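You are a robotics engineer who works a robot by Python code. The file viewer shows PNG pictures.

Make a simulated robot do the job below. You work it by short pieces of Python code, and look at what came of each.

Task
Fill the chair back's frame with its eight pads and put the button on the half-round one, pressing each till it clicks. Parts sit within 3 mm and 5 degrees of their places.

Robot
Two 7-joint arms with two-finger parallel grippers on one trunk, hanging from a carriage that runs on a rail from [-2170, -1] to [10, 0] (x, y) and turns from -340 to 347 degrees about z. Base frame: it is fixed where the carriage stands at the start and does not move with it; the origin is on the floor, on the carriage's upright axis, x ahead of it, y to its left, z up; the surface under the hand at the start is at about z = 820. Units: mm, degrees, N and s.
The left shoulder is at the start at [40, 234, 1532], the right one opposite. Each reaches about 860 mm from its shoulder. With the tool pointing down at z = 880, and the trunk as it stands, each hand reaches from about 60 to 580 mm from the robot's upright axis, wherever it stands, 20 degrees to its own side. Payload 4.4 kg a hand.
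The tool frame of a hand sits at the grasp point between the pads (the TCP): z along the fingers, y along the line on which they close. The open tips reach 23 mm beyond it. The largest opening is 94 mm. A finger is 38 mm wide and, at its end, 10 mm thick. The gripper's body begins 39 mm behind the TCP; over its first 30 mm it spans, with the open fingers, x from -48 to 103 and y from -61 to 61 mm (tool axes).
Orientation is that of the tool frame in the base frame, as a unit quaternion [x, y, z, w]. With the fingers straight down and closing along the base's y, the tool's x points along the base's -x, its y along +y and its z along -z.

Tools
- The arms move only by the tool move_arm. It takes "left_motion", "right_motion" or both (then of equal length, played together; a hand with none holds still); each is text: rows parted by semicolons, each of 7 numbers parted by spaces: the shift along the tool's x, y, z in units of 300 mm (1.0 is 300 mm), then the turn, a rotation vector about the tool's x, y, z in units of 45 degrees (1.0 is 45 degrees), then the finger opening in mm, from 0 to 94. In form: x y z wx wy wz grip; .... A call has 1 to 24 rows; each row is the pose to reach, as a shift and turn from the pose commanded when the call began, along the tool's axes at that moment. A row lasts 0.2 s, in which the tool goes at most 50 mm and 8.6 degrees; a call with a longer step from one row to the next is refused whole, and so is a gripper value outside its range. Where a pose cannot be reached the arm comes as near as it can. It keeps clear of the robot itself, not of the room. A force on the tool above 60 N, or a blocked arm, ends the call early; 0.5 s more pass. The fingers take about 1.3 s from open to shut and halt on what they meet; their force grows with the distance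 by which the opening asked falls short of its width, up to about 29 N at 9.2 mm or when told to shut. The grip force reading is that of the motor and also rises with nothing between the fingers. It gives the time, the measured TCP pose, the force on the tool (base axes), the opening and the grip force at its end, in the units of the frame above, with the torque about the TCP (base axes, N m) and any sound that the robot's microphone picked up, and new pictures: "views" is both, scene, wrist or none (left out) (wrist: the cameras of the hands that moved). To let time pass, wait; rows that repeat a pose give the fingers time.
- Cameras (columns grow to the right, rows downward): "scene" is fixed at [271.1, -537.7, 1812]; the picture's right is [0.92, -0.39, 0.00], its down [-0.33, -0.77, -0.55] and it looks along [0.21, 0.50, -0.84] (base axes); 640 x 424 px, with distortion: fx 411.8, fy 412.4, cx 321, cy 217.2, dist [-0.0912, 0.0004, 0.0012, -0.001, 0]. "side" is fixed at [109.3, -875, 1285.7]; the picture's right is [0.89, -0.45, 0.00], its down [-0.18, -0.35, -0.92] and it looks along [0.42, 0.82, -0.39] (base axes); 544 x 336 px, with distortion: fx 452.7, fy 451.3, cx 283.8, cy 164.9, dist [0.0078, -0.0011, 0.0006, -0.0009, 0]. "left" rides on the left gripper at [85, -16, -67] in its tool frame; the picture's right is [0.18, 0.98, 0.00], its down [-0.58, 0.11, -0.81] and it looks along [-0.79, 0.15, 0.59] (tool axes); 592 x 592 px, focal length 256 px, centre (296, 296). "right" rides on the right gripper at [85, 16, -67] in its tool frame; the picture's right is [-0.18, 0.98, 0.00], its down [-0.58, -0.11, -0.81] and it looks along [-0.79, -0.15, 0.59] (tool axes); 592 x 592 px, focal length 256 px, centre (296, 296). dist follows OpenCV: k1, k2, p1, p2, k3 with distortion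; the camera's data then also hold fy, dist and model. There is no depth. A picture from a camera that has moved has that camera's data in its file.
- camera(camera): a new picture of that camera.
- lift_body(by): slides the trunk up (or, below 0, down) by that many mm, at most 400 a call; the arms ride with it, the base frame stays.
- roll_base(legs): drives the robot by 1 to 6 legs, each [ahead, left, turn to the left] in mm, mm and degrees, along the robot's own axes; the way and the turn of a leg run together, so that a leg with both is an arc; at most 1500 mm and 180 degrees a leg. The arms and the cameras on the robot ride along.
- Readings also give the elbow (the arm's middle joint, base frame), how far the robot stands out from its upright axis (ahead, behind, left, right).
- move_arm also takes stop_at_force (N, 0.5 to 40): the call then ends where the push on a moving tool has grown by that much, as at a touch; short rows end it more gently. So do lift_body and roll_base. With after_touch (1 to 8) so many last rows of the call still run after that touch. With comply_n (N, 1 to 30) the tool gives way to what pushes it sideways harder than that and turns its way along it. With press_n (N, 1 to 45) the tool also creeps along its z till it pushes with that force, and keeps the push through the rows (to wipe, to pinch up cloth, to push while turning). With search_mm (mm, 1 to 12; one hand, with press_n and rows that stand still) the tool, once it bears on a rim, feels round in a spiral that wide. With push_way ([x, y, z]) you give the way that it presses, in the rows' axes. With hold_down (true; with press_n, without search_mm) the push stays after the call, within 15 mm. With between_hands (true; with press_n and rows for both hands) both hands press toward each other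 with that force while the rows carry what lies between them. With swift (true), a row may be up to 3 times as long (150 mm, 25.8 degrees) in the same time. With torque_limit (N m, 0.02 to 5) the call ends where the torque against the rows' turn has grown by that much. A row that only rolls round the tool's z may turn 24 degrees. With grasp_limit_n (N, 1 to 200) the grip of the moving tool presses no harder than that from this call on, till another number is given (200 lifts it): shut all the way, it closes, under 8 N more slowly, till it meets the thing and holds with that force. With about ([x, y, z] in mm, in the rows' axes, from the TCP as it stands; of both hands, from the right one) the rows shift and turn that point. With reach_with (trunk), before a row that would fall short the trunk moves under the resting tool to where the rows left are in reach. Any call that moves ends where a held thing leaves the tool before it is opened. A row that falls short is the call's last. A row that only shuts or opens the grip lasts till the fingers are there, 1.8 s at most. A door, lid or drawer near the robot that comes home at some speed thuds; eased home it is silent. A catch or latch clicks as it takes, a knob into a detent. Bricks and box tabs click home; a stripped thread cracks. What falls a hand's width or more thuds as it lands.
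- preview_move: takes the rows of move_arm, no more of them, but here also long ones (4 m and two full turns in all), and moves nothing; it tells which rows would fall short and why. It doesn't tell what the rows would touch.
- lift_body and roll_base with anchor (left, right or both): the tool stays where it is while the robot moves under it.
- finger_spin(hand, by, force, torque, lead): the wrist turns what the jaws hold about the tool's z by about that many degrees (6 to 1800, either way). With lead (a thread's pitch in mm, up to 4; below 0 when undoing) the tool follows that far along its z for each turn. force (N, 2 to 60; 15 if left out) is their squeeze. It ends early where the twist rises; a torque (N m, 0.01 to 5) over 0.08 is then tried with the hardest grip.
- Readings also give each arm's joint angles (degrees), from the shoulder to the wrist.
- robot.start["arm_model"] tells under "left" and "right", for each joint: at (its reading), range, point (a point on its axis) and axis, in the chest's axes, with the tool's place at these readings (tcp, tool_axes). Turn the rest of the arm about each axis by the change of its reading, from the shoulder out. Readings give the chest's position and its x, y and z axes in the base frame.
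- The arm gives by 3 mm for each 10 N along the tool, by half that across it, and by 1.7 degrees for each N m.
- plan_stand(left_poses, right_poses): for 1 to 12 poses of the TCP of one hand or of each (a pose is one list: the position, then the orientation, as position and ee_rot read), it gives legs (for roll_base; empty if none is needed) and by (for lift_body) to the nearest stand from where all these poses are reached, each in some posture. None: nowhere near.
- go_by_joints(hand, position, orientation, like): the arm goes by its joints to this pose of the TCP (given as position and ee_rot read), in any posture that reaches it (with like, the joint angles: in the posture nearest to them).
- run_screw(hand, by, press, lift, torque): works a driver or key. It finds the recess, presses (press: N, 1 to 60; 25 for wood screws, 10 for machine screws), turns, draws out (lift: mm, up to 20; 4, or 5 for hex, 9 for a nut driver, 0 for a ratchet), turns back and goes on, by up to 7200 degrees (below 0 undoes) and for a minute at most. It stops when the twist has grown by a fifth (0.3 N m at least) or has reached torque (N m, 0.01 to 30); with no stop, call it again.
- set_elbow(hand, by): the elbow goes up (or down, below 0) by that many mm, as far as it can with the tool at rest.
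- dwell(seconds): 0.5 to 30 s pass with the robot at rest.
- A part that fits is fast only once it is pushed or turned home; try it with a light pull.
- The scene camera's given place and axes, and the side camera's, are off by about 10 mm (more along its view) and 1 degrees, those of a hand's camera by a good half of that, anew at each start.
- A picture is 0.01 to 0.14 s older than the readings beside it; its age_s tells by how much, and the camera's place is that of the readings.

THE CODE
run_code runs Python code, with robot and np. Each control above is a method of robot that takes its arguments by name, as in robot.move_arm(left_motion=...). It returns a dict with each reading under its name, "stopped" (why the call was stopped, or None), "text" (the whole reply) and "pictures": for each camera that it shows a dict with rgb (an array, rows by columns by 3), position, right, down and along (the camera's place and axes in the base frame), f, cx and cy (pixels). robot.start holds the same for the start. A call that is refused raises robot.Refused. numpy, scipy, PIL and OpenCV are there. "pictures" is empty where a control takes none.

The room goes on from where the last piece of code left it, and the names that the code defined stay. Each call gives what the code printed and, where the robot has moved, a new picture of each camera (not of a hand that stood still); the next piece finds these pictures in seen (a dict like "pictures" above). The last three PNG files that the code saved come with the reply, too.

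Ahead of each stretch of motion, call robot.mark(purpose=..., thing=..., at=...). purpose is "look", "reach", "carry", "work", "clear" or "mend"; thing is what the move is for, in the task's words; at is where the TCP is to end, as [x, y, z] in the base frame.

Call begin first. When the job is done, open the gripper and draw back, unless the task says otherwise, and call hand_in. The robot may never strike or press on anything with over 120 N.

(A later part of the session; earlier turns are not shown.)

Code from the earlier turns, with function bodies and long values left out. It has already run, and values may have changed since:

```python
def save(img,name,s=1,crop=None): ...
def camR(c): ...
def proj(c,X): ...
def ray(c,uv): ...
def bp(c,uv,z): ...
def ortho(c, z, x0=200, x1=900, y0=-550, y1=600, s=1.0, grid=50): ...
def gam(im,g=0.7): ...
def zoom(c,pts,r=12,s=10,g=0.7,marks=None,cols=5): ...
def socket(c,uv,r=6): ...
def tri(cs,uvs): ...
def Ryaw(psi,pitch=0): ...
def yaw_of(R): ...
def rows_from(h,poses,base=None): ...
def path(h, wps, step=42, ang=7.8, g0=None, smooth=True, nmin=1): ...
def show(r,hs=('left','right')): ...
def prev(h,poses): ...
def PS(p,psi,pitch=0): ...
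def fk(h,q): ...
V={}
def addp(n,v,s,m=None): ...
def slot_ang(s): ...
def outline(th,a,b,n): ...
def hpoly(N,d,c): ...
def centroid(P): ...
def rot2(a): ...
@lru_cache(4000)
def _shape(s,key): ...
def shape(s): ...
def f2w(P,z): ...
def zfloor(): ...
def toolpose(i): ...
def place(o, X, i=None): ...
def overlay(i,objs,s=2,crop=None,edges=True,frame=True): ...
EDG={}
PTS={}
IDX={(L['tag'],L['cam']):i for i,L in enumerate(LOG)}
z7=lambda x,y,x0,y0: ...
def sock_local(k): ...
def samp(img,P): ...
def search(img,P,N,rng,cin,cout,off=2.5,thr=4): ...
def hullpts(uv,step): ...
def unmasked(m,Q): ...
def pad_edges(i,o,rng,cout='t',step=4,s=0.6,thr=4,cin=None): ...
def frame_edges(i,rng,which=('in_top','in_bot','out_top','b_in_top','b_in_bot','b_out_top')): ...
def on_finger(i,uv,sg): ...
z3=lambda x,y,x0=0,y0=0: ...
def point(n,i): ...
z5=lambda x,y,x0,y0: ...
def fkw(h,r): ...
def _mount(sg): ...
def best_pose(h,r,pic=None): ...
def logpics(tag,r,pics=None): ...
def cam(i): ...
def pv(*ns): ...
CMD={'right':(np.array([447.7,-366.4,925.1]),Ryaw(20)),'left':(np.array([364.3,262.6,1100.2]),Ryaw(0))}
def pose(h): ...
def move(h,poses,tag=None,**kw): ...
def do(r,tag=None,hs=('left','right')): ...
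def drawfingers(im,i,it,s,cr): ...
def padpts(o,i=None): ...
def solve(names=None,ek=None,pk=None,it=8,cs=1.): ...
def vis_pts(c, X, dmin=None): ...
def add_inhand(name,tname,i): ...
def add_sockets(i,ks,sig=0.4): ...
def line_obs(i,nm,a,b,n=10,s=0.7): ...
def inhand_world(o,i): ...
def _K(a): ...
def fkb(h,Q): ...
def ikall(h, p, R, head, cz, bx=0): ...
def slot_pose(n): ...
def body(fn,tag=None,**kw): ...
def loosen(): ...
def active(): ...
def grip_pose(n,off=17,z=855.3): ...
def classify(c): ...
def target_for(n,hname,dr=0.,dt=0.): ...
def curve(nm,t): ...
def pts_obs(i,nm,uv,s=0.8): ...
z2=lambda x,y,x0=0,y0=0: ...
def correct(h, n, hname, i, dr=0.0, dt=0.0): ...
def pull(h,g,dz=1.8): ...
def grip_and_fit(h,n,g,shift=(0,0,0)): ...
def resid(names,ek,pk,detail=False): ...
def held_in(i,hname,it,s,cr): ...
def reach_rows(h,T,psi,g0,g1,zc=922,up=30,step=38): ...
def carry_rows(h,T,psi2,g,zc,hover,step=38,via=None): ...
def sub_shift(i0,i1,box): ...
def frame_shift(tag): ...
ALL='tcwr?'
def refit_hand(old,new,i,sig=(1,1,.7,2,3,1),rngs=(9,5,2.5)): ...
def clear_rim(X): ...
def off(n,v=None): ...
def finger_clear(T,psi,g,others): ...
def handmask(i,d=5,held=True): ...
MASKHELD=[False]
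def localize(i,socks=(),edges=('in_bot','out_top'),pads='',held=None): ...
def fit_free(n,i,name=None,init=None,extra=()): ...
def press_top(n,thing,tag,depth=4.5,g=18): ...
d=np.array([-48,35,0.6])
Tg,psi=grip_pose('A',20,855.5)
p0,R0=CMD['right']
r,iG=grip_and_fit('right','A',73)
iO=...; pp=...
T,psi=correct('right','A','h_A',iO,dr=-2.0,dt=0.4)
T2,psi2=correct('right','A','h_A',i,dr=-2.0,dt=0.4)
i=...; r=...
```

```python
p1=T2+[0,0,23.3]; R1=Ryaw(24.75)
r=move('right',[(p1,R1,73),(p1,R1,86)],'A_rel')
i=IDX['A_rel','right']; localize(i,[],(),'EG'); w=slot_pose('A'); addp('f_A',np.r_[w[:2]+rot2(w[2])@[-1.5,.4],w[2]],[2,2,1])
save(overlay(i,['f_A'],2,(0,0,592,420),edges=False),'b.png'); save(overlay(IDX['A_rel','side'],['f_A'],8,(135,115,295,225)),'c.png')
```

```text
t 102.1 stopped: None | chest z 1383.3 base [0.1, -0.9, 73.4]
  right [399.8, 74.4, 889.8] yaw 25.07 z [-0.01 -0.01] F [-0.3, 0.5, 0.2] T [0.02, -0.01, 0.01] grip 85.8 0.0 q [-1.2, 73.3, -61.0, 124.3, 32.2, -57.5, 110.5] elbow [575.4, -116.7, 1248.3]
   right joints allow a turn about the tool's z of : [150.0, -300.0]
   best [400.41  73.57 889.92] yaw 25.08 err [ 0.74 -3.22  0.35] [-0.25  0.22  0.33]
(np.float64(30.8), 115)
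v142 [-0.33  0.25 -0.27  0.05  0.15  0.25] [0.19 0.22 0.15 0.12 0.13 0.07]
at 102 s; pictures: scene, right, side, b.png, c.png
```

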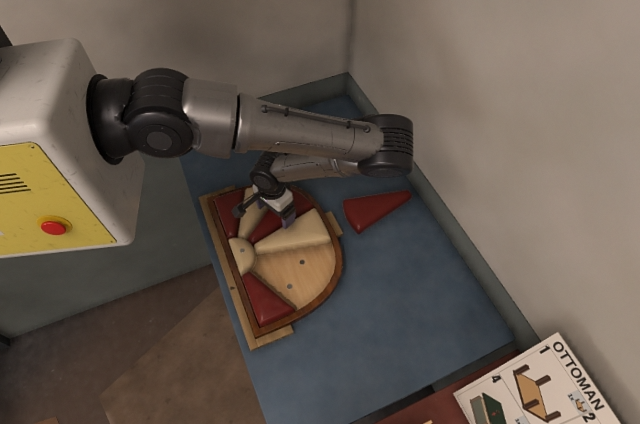

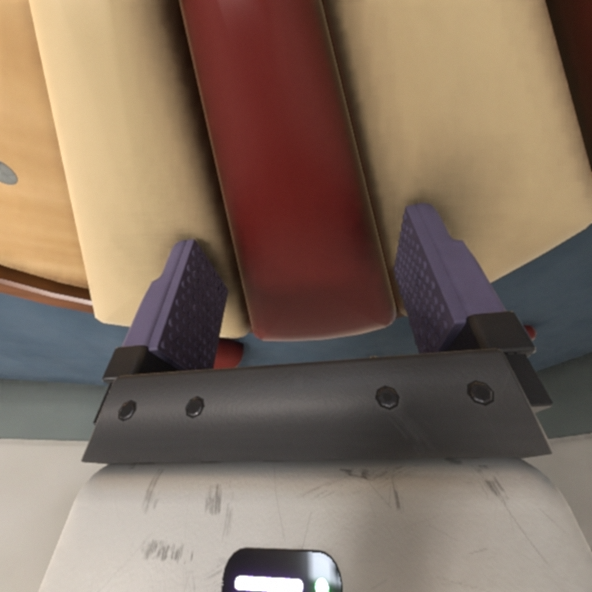

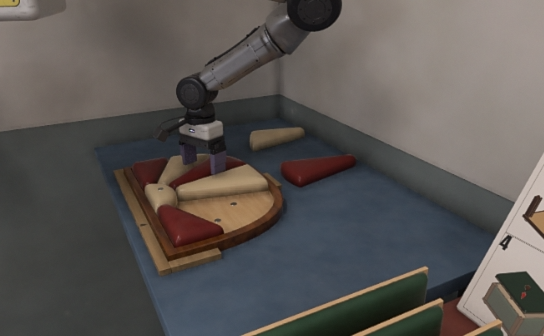

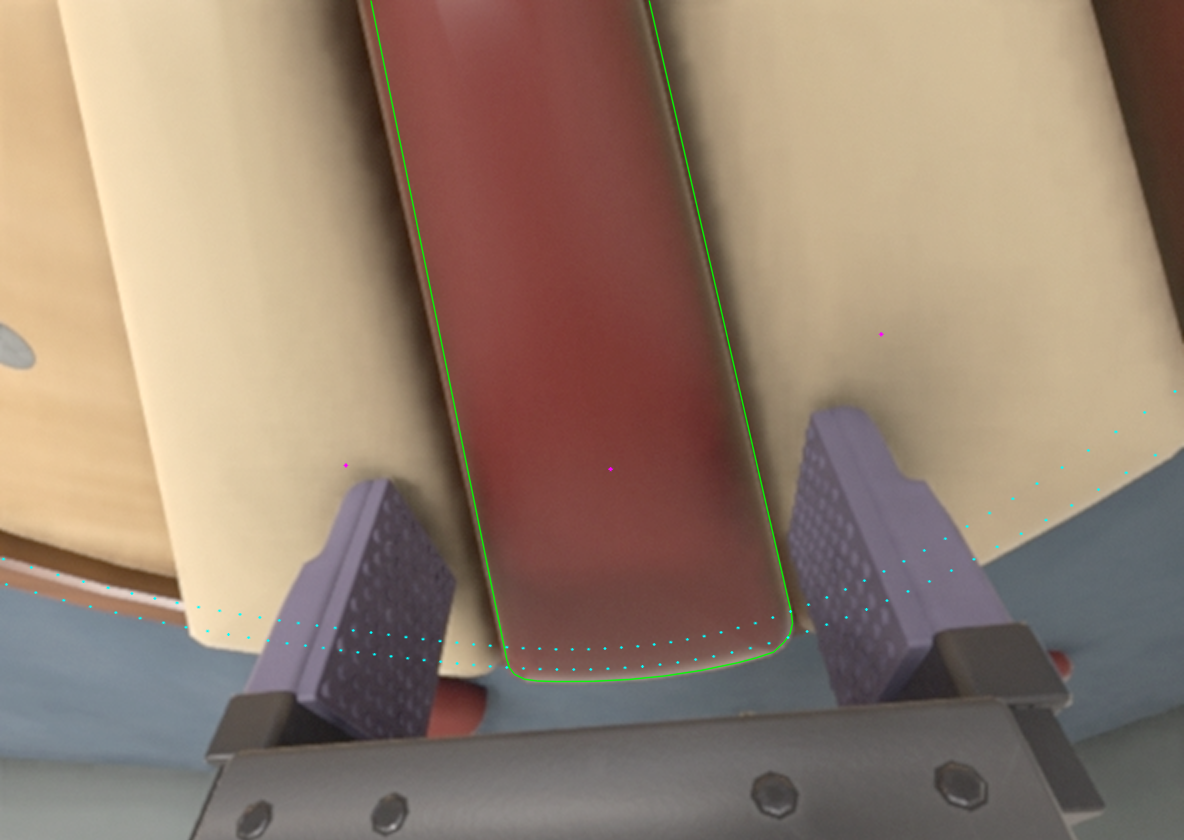

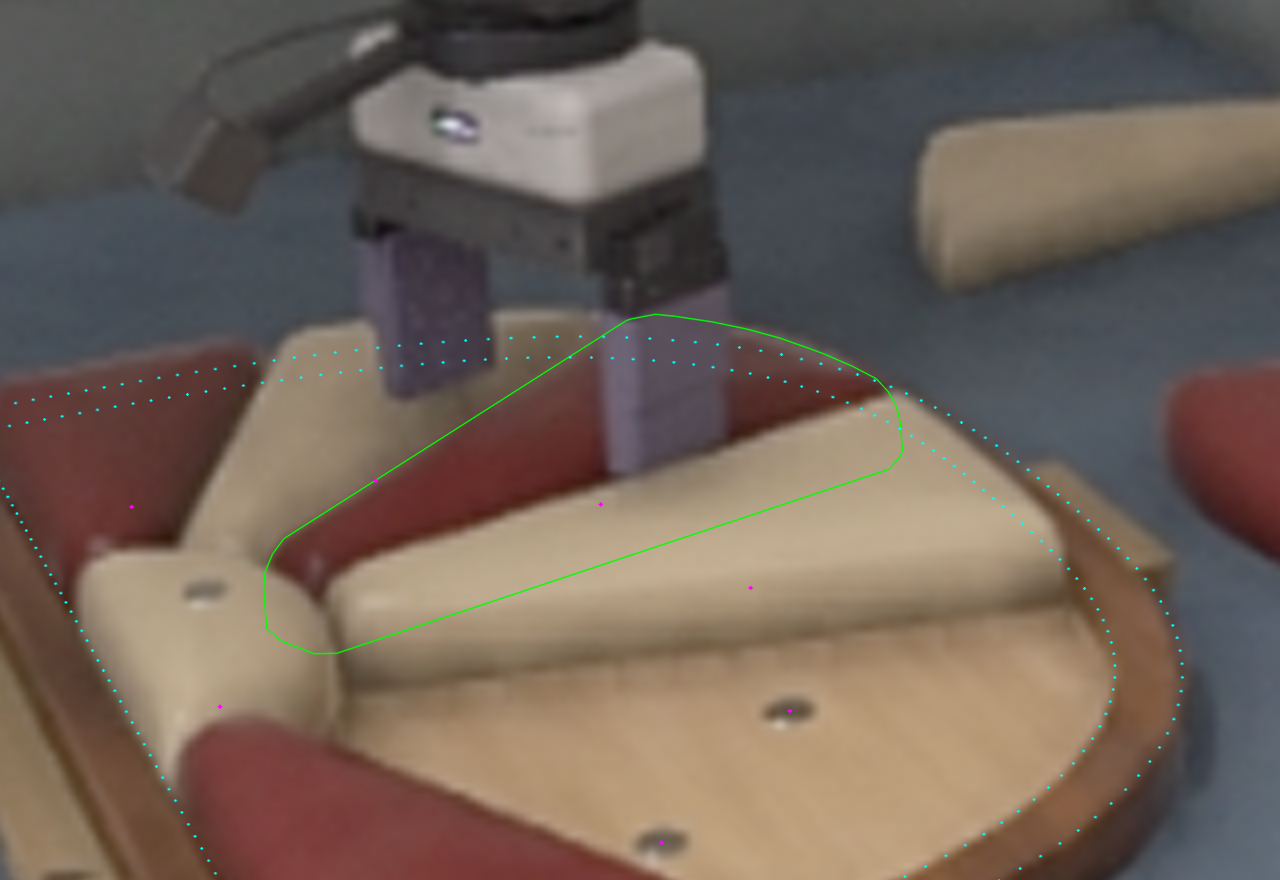

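```python
r=press_top('A','long red pad (third from left)','A_press',depth=5.5,g=22)
```

```text
t 104.3 stopped: None | chest z 1383.5 base [0.1, -0.9, 73.4]
  right [415.3, 81.8, 888.2] yaw 24.71 z [-0. -0.] F [-0.3, -2.4, 10.4] T [0.04, -0.15, -0.02] grip 21.6 0.0 q [-0.2, 73.7, -60.3, 122.3, 34.9, -56.2, 108.4] elbow [576.8, -116.9, 1253.2]
   right joints allow a turn about the tool's z of : [160.0, -310.0]
   heard : snap
   best [415.58  81.6  888.28] yaw 24.65 err [ 0.92 -2.57  4.34] [-0.21  0.09 -0.1 ]
at 104 s; pictures: scene, right, side
```

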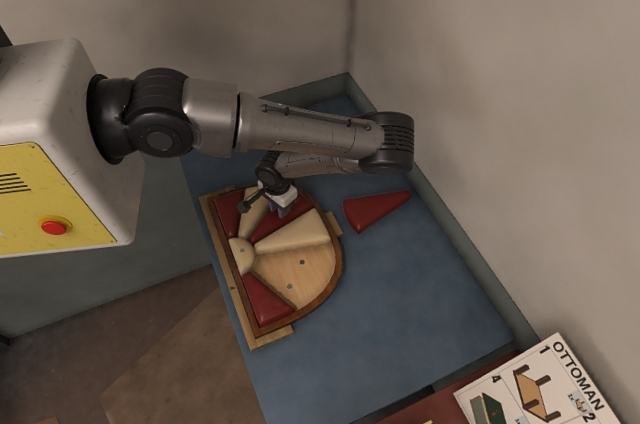

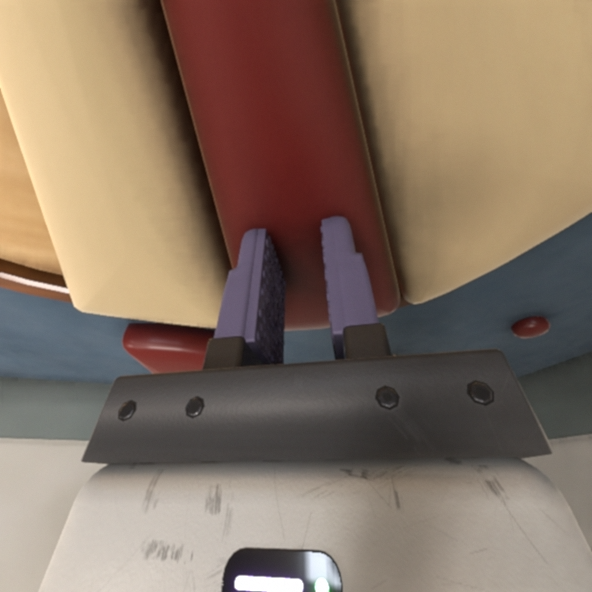

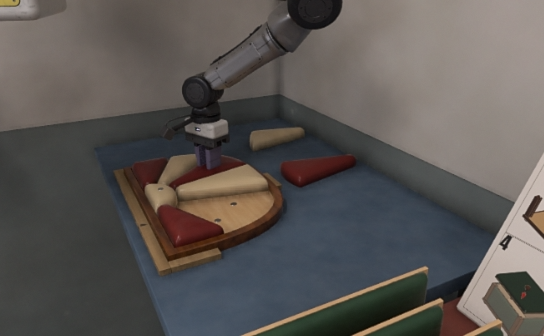

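```python
T,psi=grip_pose('B',19,855.5); T+=[0.8,2.3,0.3]
robot.mark(purpose='reach',thing='slanted cream pad (second from right)',at=T.round().tolist())
pp=reach_rows('right',T,psi,22,92,zc=912,up=14,step=36); print(len(pp))
prev('right',pp); r=move('right',pp,'B_around')
if r['right_grip_width']>88 and not r['stopped']:
    r,iG=grip_and_fit('right','B',68)
    save(overlay(iG,['h_B'],2,(0,0,592,400),frame=False),'a.png')
```

```text
14
every row is in reach
t 107.5 stopped: None | chest z 1383.0 base [0.1, -0.9, 73.4]
  right [695.0, 269.8, 855.0] yaw -1.60 z [-0. -0.] F [-0.7, -0.4, -0.5] T [0.01, 0.02, -0.01] grip 91.3 0.1 q [30.8, 52.5, -49.9, 51.6, 70.8, -61.9, 66.5] elbow [546.2, 25.8, 1181.8]
   right joints allow a turn about the tool's z of : [110.0, -240.0]
   best [694.   268.62 855.38] yaw -1.61 err [ 0.07 -2.8  -0.42] [-0.21  0.18  0.18]
t_B [674.12 266.77 178.24] [0.28 0.1  0.12]
v148 [-0.63 -0.66 -0.01 -0.01 -0.02 -0.03] [0.29 0.16 0.09 0.18 0.08 0.12]
t 109.0 stopped: None | chest z 1383.0 base [0.1, -0.9, 73.4]
  right [694.8, 270.2, 855.1] yaw -1.60 z [-0. -0.] F [0.3, -0.3, 0.5] T [0.01, -0.01, 0.01] grip 73.4 17.1 q [30.9, 52.5, -49.9, 51.6, 70.8, -61.9, 66.5] elbow [546.2, 25.8, 1181.8]
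   left_mean force : [0.0, 0.14, -0.06]
   right_mean force : [-0.02, -0.04, 0.15]
   right joints allow a turn about the tool's z of : [110.0, -240.0]
   best [693.95 269.21 855.7 ] yaw -1.61 err [ 0.02 -2.21 -0.1 ] [-0.13  0.17  0.18]
h_B [-19.05  -2.25 -35.3  179.88   0.15  -0.14] None
(np.float64(4.5), 112)
h_B [-18.93  -2.9  -35.1  179.87   0.14  -0.03] [0.08 0.08 0.08 0.11 0.1  0.63]
at 109 s; pictures: scene, right, side, a.png
```

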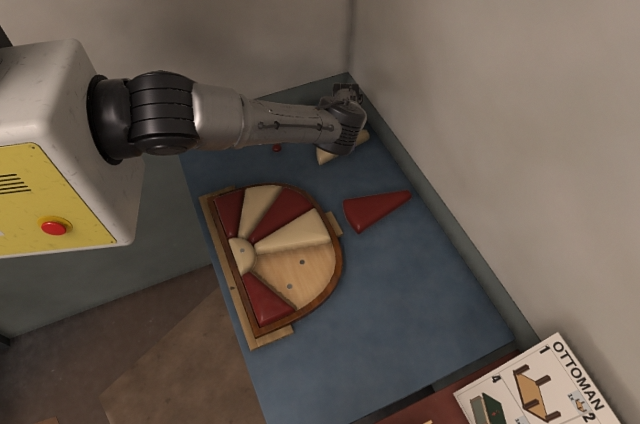

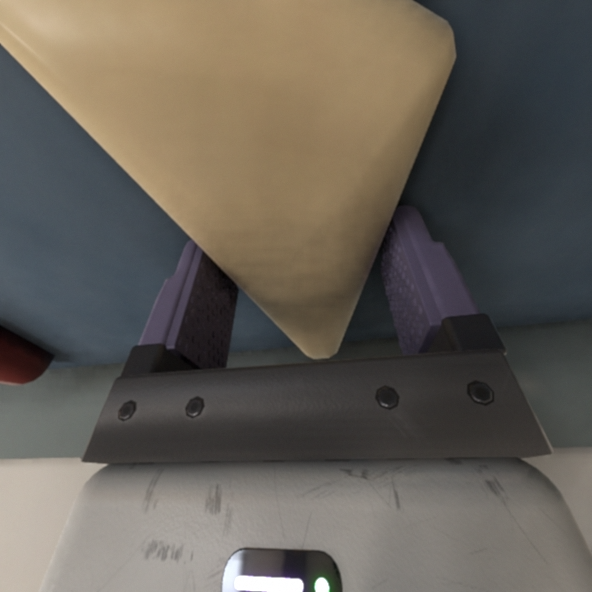

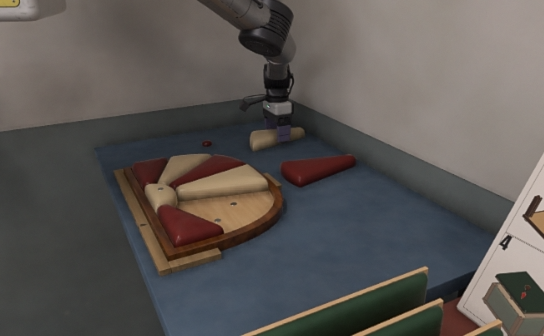

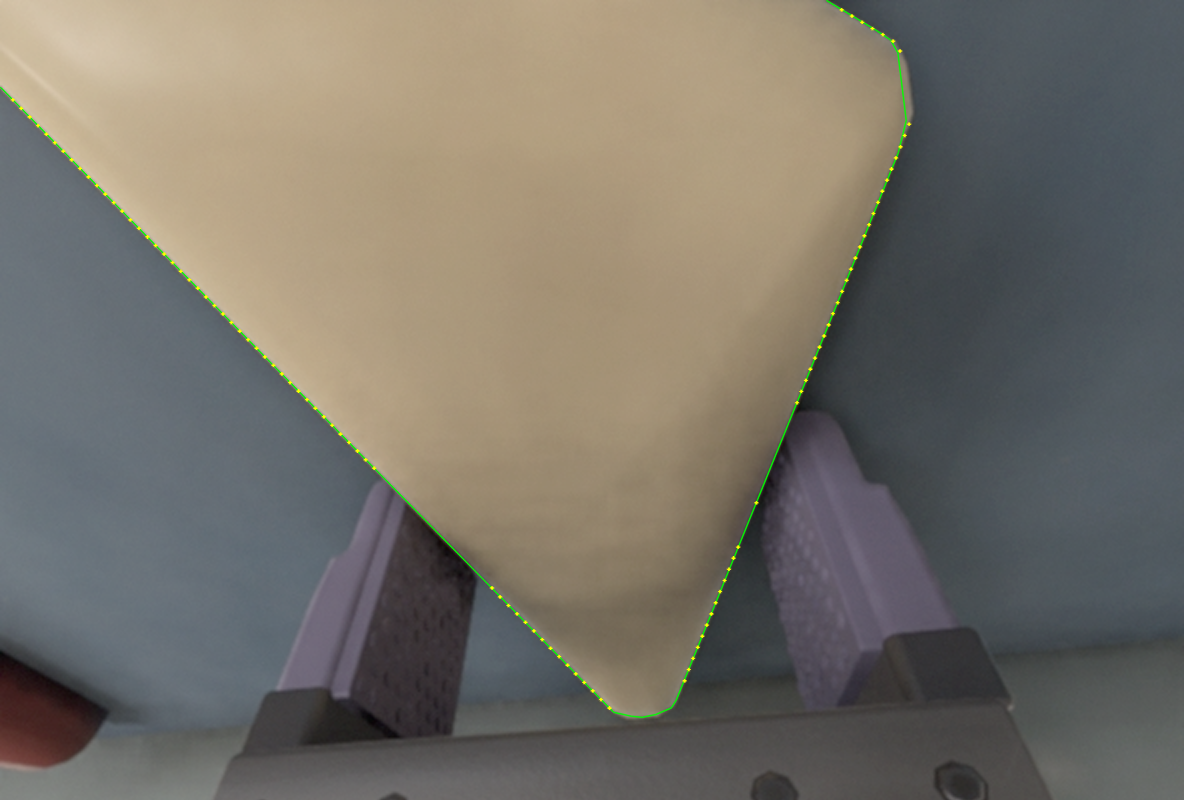

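```python
T,psi2=target_for('B','h_B',dr=-1.8); print(T,psi2)
robot.mark(purpose='carry',thing='slanted cream pad (second from right)',at=(T+[0,0,23]).round().tolist())
p0,R0=CMD['right']
pp=path('right',[(p0+[0,0,30],psi,68),(p0+[-25,-8,66],psi+5,68),((490,190,925),70,68)],step=36,g0=68)
r=move('right',pp)
if not r['stopped']:
    r=body(robot.roll_base,None,legs=[[0,0,-28]])
    if not r['stopped']:
        T1=T+[1.8,1.8,0]
        pp=path('right',[(np.r_[T1[:2]+[18,6],924],psi2-3,68),(T1+[0,0,46],psi2,68)],step=36,g0=68)+[(T1+[0,0,35],Ryaw(psi2),68)]
        prev('right',pp); r=move('right',pp,'B_over')
        iO=IDX['B_over','right']; localize(iO,[],('in_bot','out_top'),'FG','h_B'); print(correct('right','B','h_B',iO))
        save(overlay(iO,['h_B','f_F','f_G'],2,(0,0,592,420)),'b.png')
        save(held_in(IDX['B_over','side'],'h_B',iO,8,(135,150,295,260)),'c.png')
```

```text
[ 345.84 -108.7   867.61] 128.71160798832398
t 111.7 stopped: None | chest z 1383.3 base [0.1, -0.9, 73.4]
  right [488.3, 188.2, 925.5] yaw 70.46 z [-0. -0.] F [0.0, 0.5, -0.1] T [0.04, 0.0, -0.03] grip 73.4 17.4 q [18.1, 72.6, -59.5, 111.9, 55.9, -61.8, 45.3] elbow [588.1, -75.0, 1257.1]
   right joints allow a turn about the tool's z of : [130.0, -220.0]
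   best [488.8  187.43 925.76] yaw 70.41 err [-1.2  -2.57  0.76] [-0.12  0.08  0.41]
t 113.3 stopped: None | chest z 1383.3 base [1.4, 0.6, 45.2]
  left [60.9, 365.0, 905.2] yaw 45.39 z [-0. -0.] F [-0.9, -1.0, 0.2] T [0.03, 0.01, -0.01] grip 93.9 0.0 q [-9.0, 21.9, -21.2, 119.2, 17.1, -101.9, 29.0] elbow [-248.8, 264.1, 1030.8]
  right [520.4, -64.3, 925.5] yaw 42.20 z [-0.01  0.  ] F [0.5, -0.1, -0.4] T [0.0, -0.03, 0.01] grip 73.4 17.4 q [18.1, 72.7, -59.5, 111.9, 56.0, -61.6, 45.3] elbow [483.3, -341.6, 1258.1]
right cmd [522.51 -62.62 925.06] 42.03 best [520.54 -64.84 925.94] 42.25
left cmd [ 60.1  365.49 905.68] 45.36 best [ 60.69 364.27 905.71] 45.33
stands out [377.0, 94.0, 437.0, 661.0] [[0.7033, 0.7109, -0.0002], [-0.7109, 0.7033, -0.0004], [-0.0001, 0.0004, 1.0]]
every row is in reach
t 116.4 stopped: None | chest z 1383.3 base [1.4, 0.6, 45.2]
  right [344.7, -109.0, 903.4] yaw 129.18 z [-0.01  0.  ] F [0.0, 0.1, -1.0] T [-0.01, 0.06, 0.0] grip 73.4 17.2 q [9.8, 72.2, -76.6, 130.5, 25.8, -62.0, -10.9] elbow [464.3, -357.9, 1243.2]
   right joints allow a turn about the tool's z of : [280.0, -170.0]
   best [ 344.87 -110.09  903.69] yaw 129.10 err [-2.76 -3.19  1.08] [0.13 0.21 0.39]
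(np.float64(11.7), 71)
v154 [-0.85  0.12  0.41 -0.13  0.14 -0.13] [0.58 0.29 0.31 0.13 0.14 0.15]
pad off (radial, tangential) [-2.09 -2.29] height 36.4 yaw off 0.26 tilt [-0.36 -0.29]
(array([ 350.79, -107.05,  866.21]), np.float64(128.4522873523189))
at 116 s; pictures: scene, right, left, side, b.png, c.png
```

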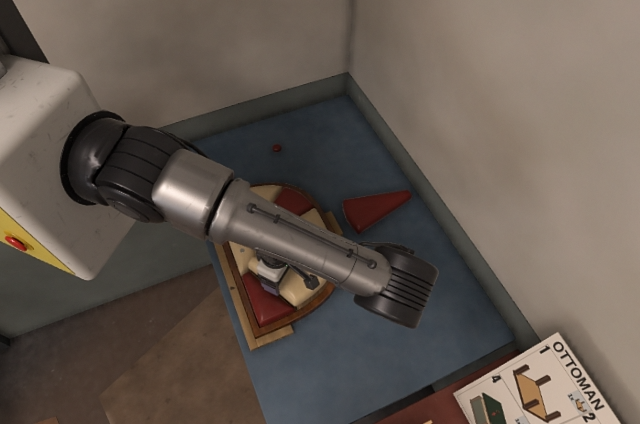

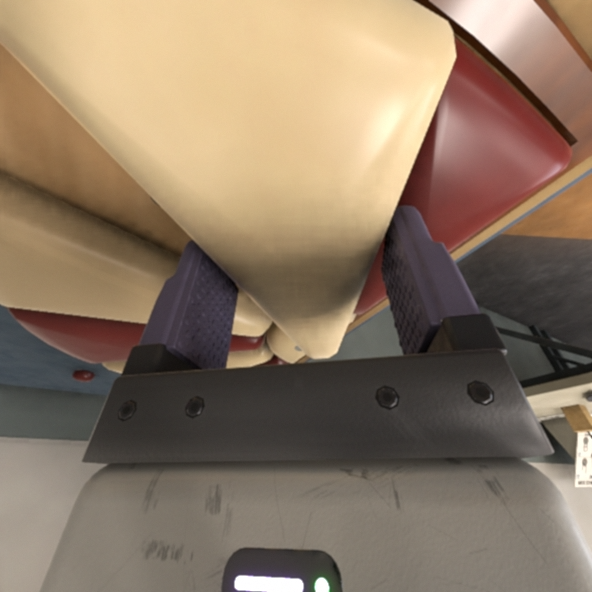

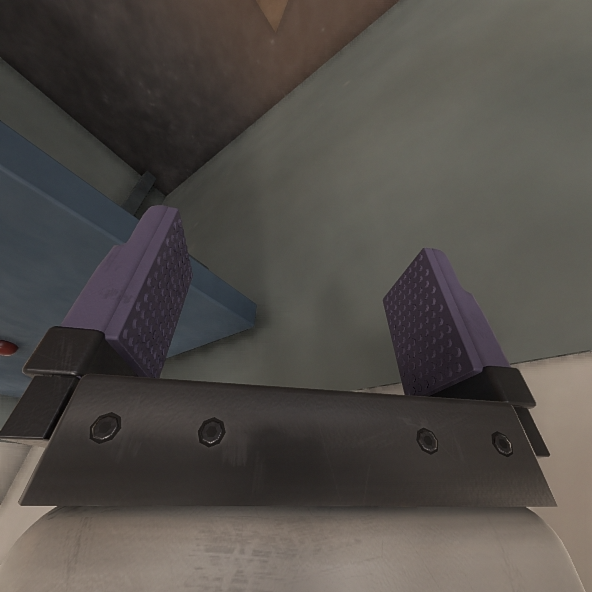

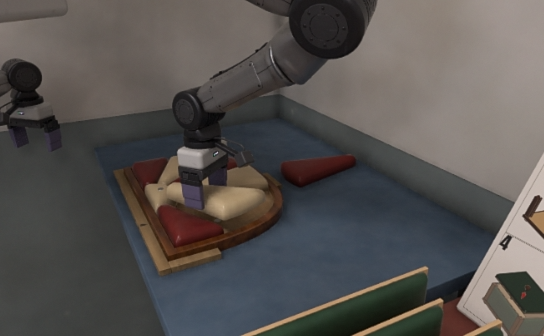

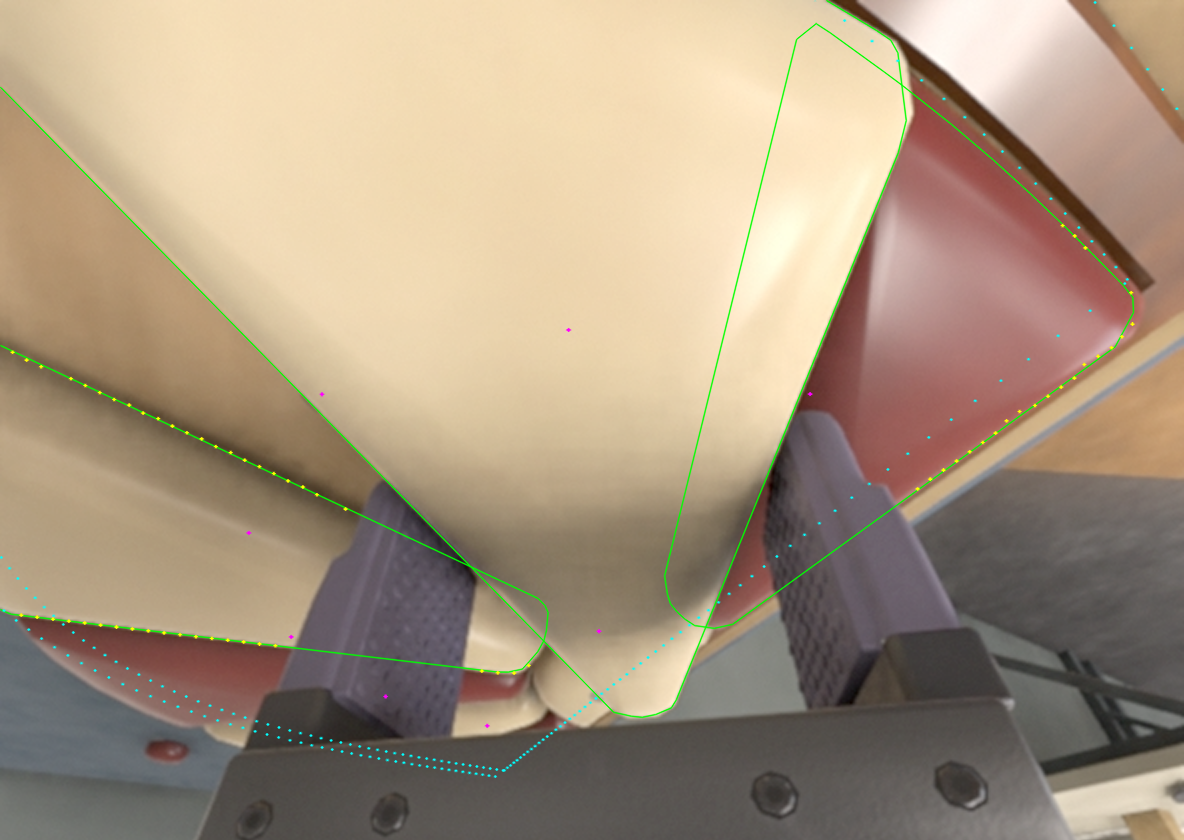

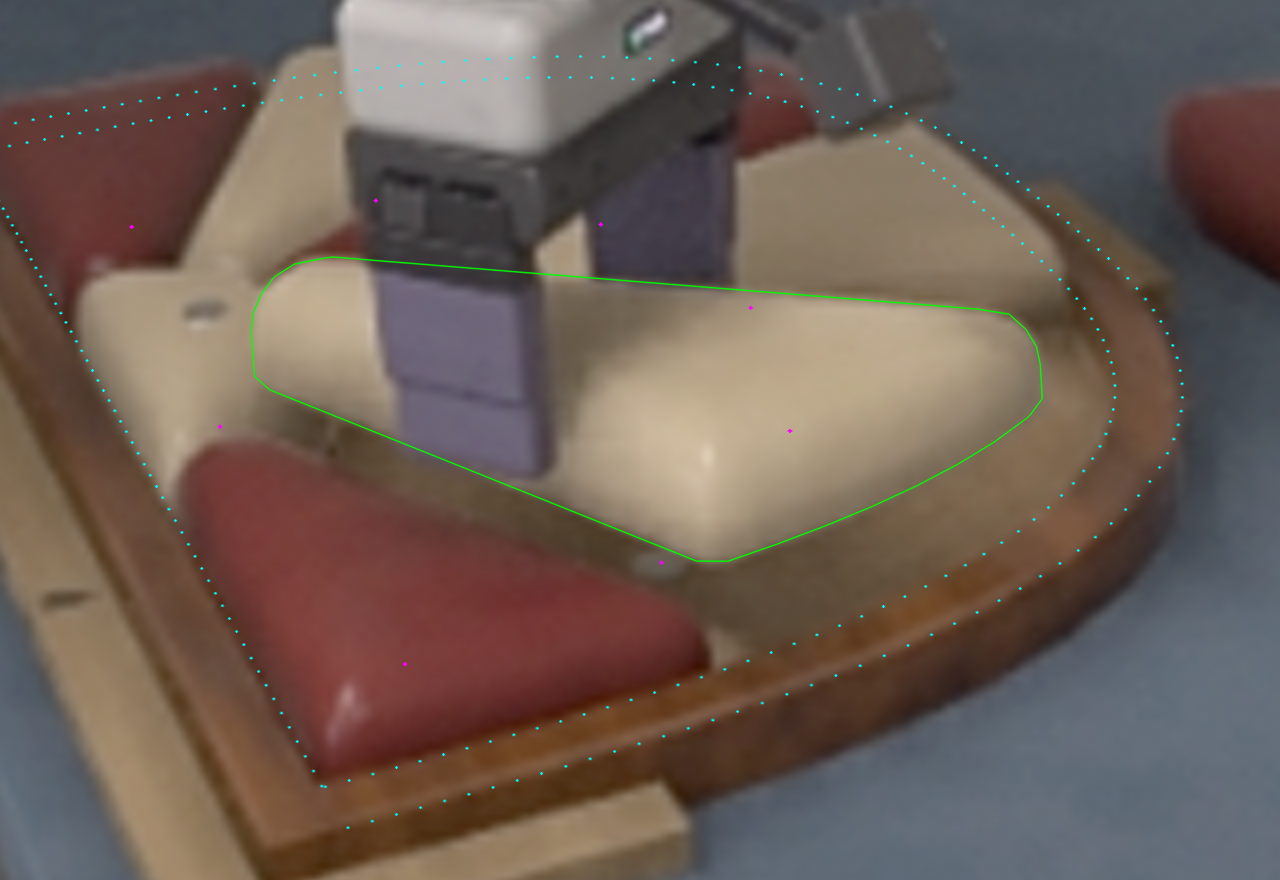

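```python
def rim_top_edges(i,t,rng=4,thr=4):
    # sharp line between the rim's dark bevel and its top
    c=cam(i); MASKHELD[0]=True; m=handmask(i); MASKHELD[0]=False
    X=curve('in_ch',t); P=proj(c,X); Tt=proj(c,curve('in_ch',t+.01))-P; N=np.c_[Tt[:,1],-Tt[:,0]]; N/=np.linalg.norm(N,axis=1,keepdims=True)+1e-12
    Q,g=search(c['rgb'],P,N,rng,ALL,ALL,thr=thr); g&=unmasked(m,Q)
    if g.sum()>2: EDG[(i,'in_ch')]=dict(uv=Q[g],n=N[g],t=t[g],s=0.8,w=0.7)
    return g.sum()
def reloc(i):
    s=solve([f'v{i}'],[k for k in EDG if k[0]==i and k[1][:2] not in('h_','w_')],[k for k in PTS if k[0]==i],it=15); print(s); pv(f'v{i}')
EDG.pop((iO,'f_F')); print(rim_top_edges(iO,np.linspace(-89,-66,24))); pts_obs(iO,'b_in_ch',[z2(1155,282),z2(1145,291)],.6); reloc(iO)
T,psi=correct('right','B','h_B',iO,dr=-2.1,dt=-0.1)
T[:2]-=0.15*(T[:2]-CMD['right'][0][:2])
r=move('right',[(T+[0,0,dz],Ryaw(psi),68) for dz in(30,25,23)],'B_low')
i=IDX['B_low','right']; localize(i,[],('in_bot','out_top'),'G','h_B'); rim_top_edges(i,np.linspace(-89,-66,24)); reloc(i)
T2,psi2=correct('right','B','h_B',i,dr=-2.1,dt=-0.1); print(T,T2,psi,psi2)
save(overlay(i,['h_B','f_F','f_G'],2,(0,0,592,420)),'b.png')
```

```text
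21
(np.float64(5.6), 72)
v154 [ 0.51 -0.1  -0.54  0.12 -0.04 -0.11] [0.57 0.21 0.27 0.13 0.14 0.12]
pad off (radial, tangential) [-1.13 -1.18] height 35.4 yaw off 0.28 tilt [-0.44 -0.  ]
t 117.8 stopped: None | chest z 1383.3 base [1.4, 0.6, 45.2]
  right [346.3, -107.8, 890.2] yaw 129.07 z [-0.01  0.  ] F [0.5, -0.8, 0.5] T [0.0, -0.01, -0.02] grip 73.4 16.9 q [9.5, 70.7, -76.7, 128.3, 25.4, -61.2, -11.2] elbow [462.0, -353.9, 1232.4]
   right joints allow a turn about the tool's z of : [280.0, -190.0]
   best [ 346.06 -108.13  890.89] yaw 129.02 err [-1.83 -2.5   0.72] [0.15 0.23 0.59]
(np.float64(2.7), 43)
v157 [-0.38 -0.4   0.14  0.05  0.   -0.01] [0.66 0.76 0.59 0.16 0.15 0.17]
(np.float64(5.0), 65)
v157 [-0.34 -0.26  0.05  0.1  -0.03 -0.17] [0.62 0.19 0.4  0.15 0.14 0.12]
pad off (radial, tangential) [-2.32  0.15] height 23.2 yaw off 0.14 tilt [-0.45 -0.03]
[ 347.89 -105.63  867.17] [ 347.86 -105.92  866.95] 128.43030392445888 128.28603824127256
at 118 s; pictures: scene, right, side, b.png
```

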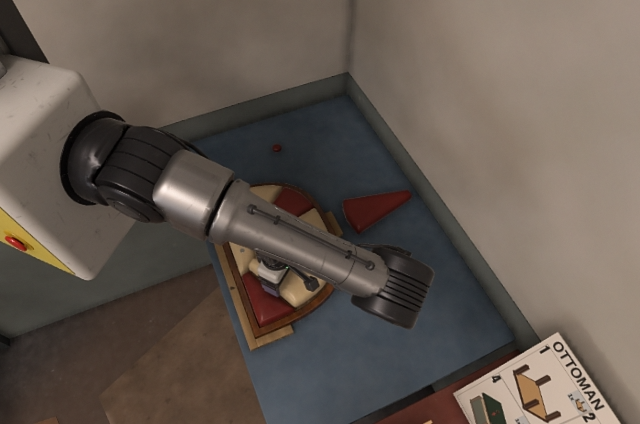

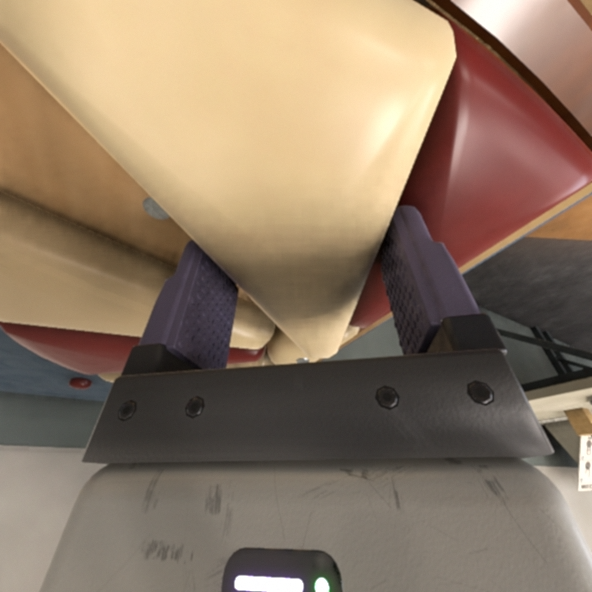

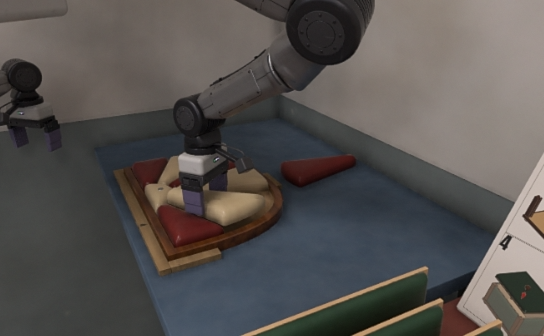

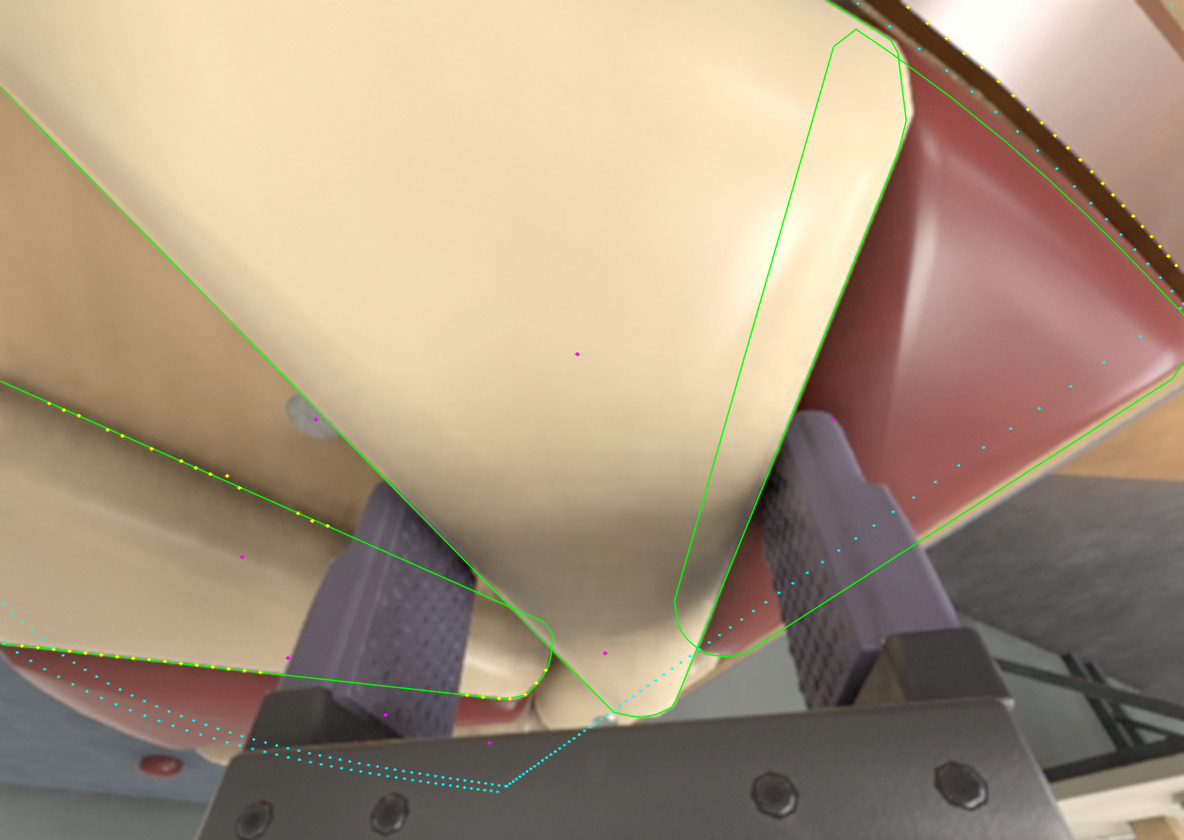

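```python
r=move('right',[(*CMD['right'],80)],'B_rel')
i=IDX['B_rel','right']; loosen(); V[f'v{i}']=V[f"v{IDX['B_low','right']}"].copy()
w=slot_pose('B'); addp('f_B',np.r_[w[:2]+rot2(w[2])@[-1.3,0],w[2]],[2,2,1])
save(overlay(i,['f_B'],2,(0,0,592,420),edges=False),'b.png'); save(overlay(IDX['B_rel','side'],['f_B'],8,(135,150,295,260)),'c.png')
for rng in(8,3): pad_edges(i,'f_B',rng,cout=ALL,step=6,thr=2.5); s=solve(['f_B'],[(i,'f_B')],[],it=20,cs=rng/3)
print(s,off('B'))
```

```text
t 118.6 stopped: None | chest z 1383.3 base [1.4, 0.6, 45.2]
  right [346.3, -107.8, 890.0] yaw 128.71 z [-0.  0.] F [0.3, 0.0, 0.0] T [0.02, 0.0, -0.01] grip 80.2 0.0 q [9.4, 70.7, -76.6, 128.3, 25.4, -61.2, -10.9] elbow [459.5, -351.9, 1234.4]
   left_mean force : [-0.12, -0.37, 0.0]
   right_mean force : [0.04, 0.31, -0.06]
   right joints allow a turn about the tool's z of : [280.0, -190.0]
   best [ 345.74 -108.23  890.86] yaw 128.67 err [-2.15 -2.6   0.69] [0.09 0.18 0.24]
(np.float64(16.5), 133) [-2.25 -0.11 -0.41]
at 119 s; pictures: scene, right, side, b.png, c.png
```

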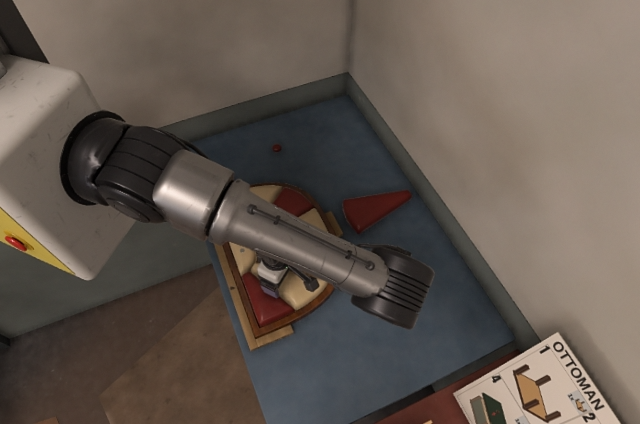

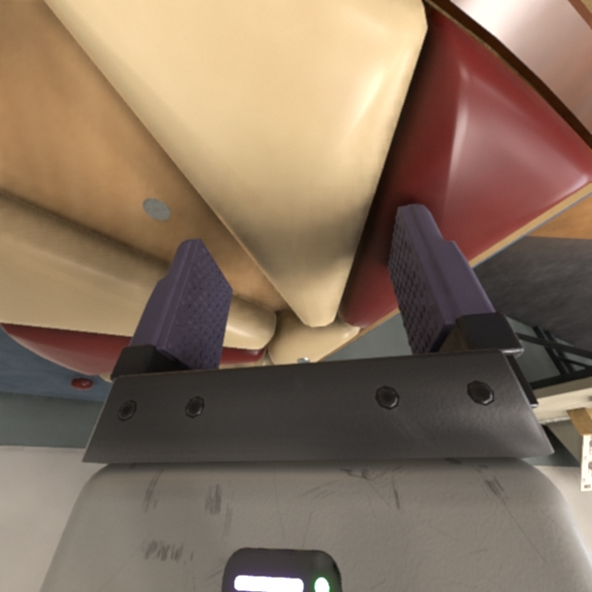

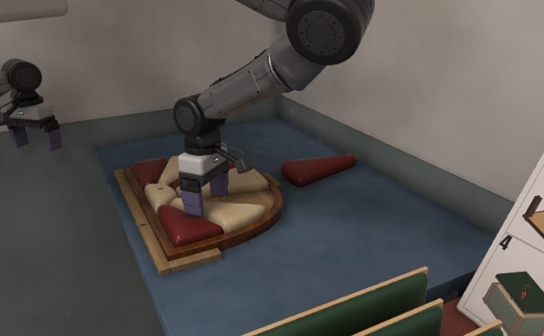

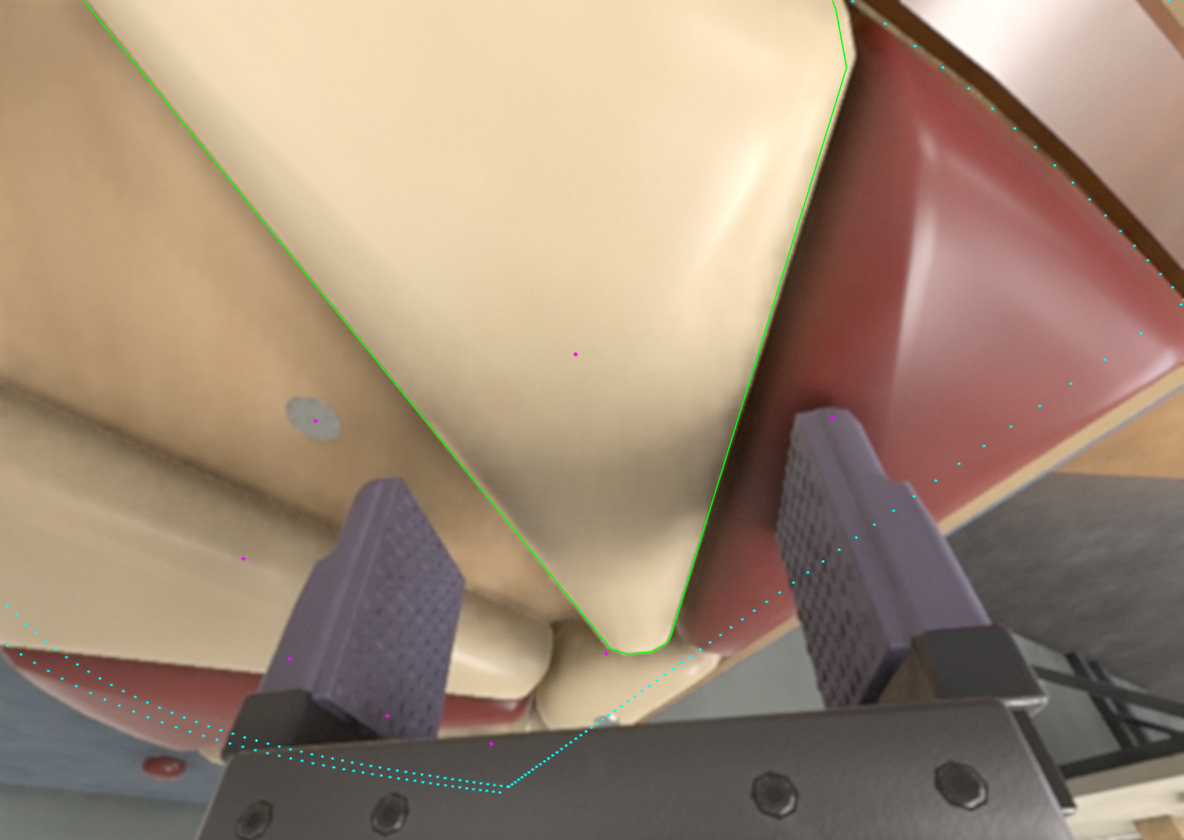

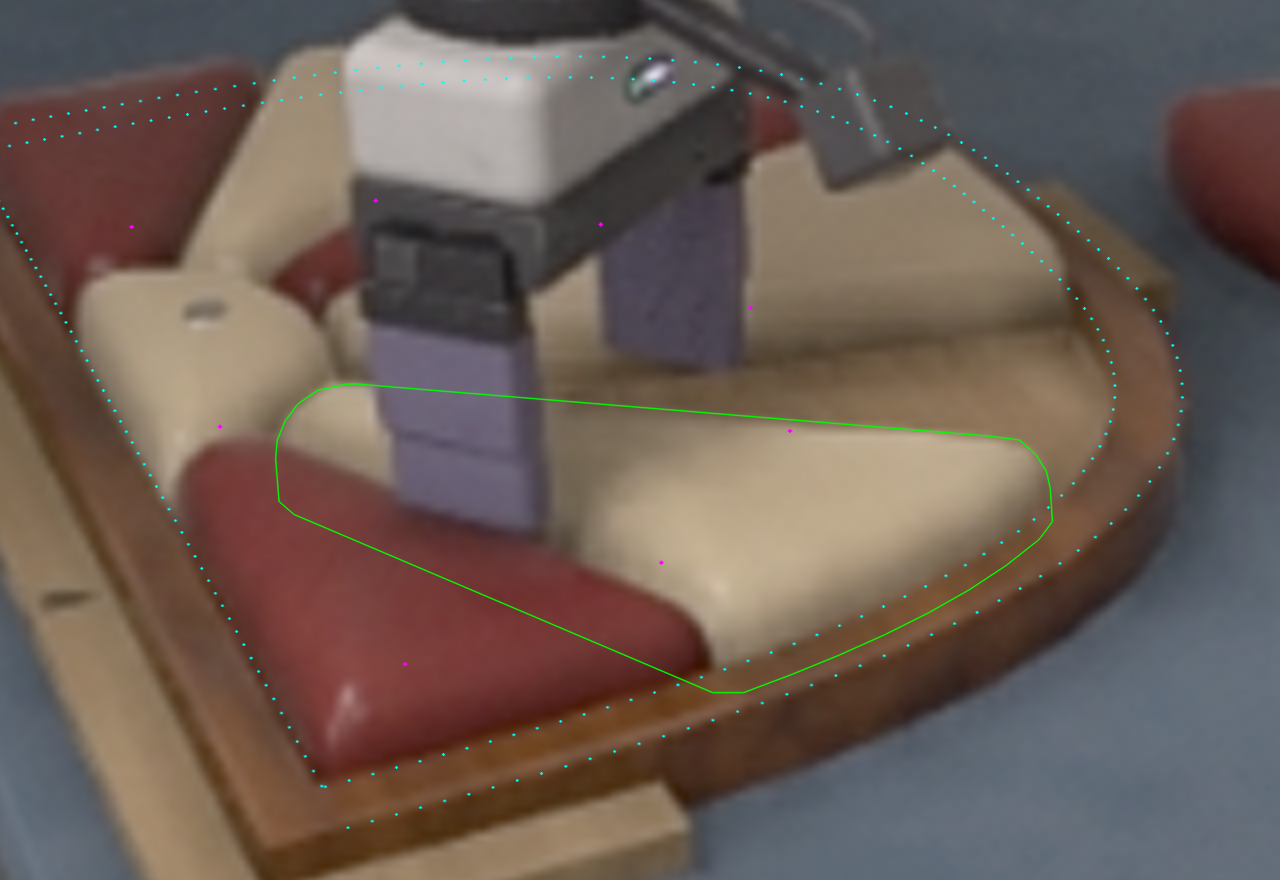

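```python
r=press_top('B','slanted cream pad (second from right)','B_press',depth=5.5,g=20)
if 'snap' in str(r.get('heard')) and 'pop' not in str(r.get('heard')):
    T,psi=grip_pose('D',21,855.5); T+=[1.0,2.0,0.3]
    robot.mark(purpose='reach',thing='long red pad (third from right)',at=T.round().tolist())
    pp=reach_rows('right',T,psi,20,94,zc=912,up=14,step=36); print(len(pp))
    prev('right',pp); r=move('right',pp,'D_around')
    if r['right_grip_width']>90 and not r['stopped']:
        r,iG=grip_and_fit('right','D',73)
        save(overlay(iG,['h_D'],2,(0,0,592,400),frame=False),'a.png')
```

```text
t 120.9 stopped: None | chest z 1384.1 base [1.4, 0.6, 45.2]
  right [354.7, -122.7, 888.3] yaw 128.71 z [ 0. -0.] F [-1.0, -0.6, 11.9] T [-0.06, -0.15, 0.0] grip 19.9 0.1 q [8.7, 72.7, -76.7, 127.2, 25.4, -58.0, -11.7] elbow [458.8, -360.2, 1245.5]
   right joints allow a turn about the tool's z of : [280.0, -170.0]
   heard : snap
   best [ 355.36 -122.3   888.6 ] yaw 128.74 err [-3.31 -2.41  5.  ] [0.09 0.06 0.31]
22
every row is in reach
t 125.5 stopped: None | chest z 1383.8 base [1.4, 0.6, 45.2]
  right [682.1, 5.9, 855.9] yaw -0.00 z [-0. -0.] F [0.3, 0.3, -0.1] T [0.03, 0.01, 0.01] grip 92.3 0.1 q [30.9, 48.9, -51.7, 64.7, 62.0, -65.7, 54.3] elbow [491.3, -216.2, 1166.8]
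   right joints allow a turn about the tool's z of : [190.0, -230.0]
   best [682.14   4.95 856.61] yaw 0.08 err [-2.5  -1.83  0.81] [-0.01  0.11  0.2 ]
t_D [662.64   4.55 179.92] [0.14 0.09 0.1 ]
v166 [-0.16 -0.22 -0.45 -0.    0.02 -0.01] [0.95 0.16 0.32 0.18 0.08 0.11]
t 126.3 stopped: None | chest z 1383.8 base [1.4, 0.6, 45.2]
  right [682.1, 5.9, 856.1] yaw -0.00 z [ 0. -0.] F [1.4, -0.6, 0.2] T [-0.03, 0.0, -0.04] grip 80.1 20.0 q [30.9, 48.9, -51.7, 64.8, 61.9, -65.7, 54.4] elbow [491.3, -216.2, 1166.8]
   left_mean force : [0.11, -0.16, -0.49]
   right_mean force : [0.25, 0.08, -0.14]
   right joints allow a turn about the tool's z of : [190.0, -230.0]
   best [682.17   5.13 856.81] yaw 0.09 err [-2.47 -1.65  1.01] [-0.01  0.03  0.21]
h_D [-19.34  -0.31 -35.93 179.83   0.05  -0.01] None
(np.float64(8.9), 115)
h_D [-19.17  -0.25 -35.79 179.82   0.05   0.01] [0.85 0.08 0.28 0.12 0.1  0.69]
at 126 s; pictures: scene, right, side, a.png
```

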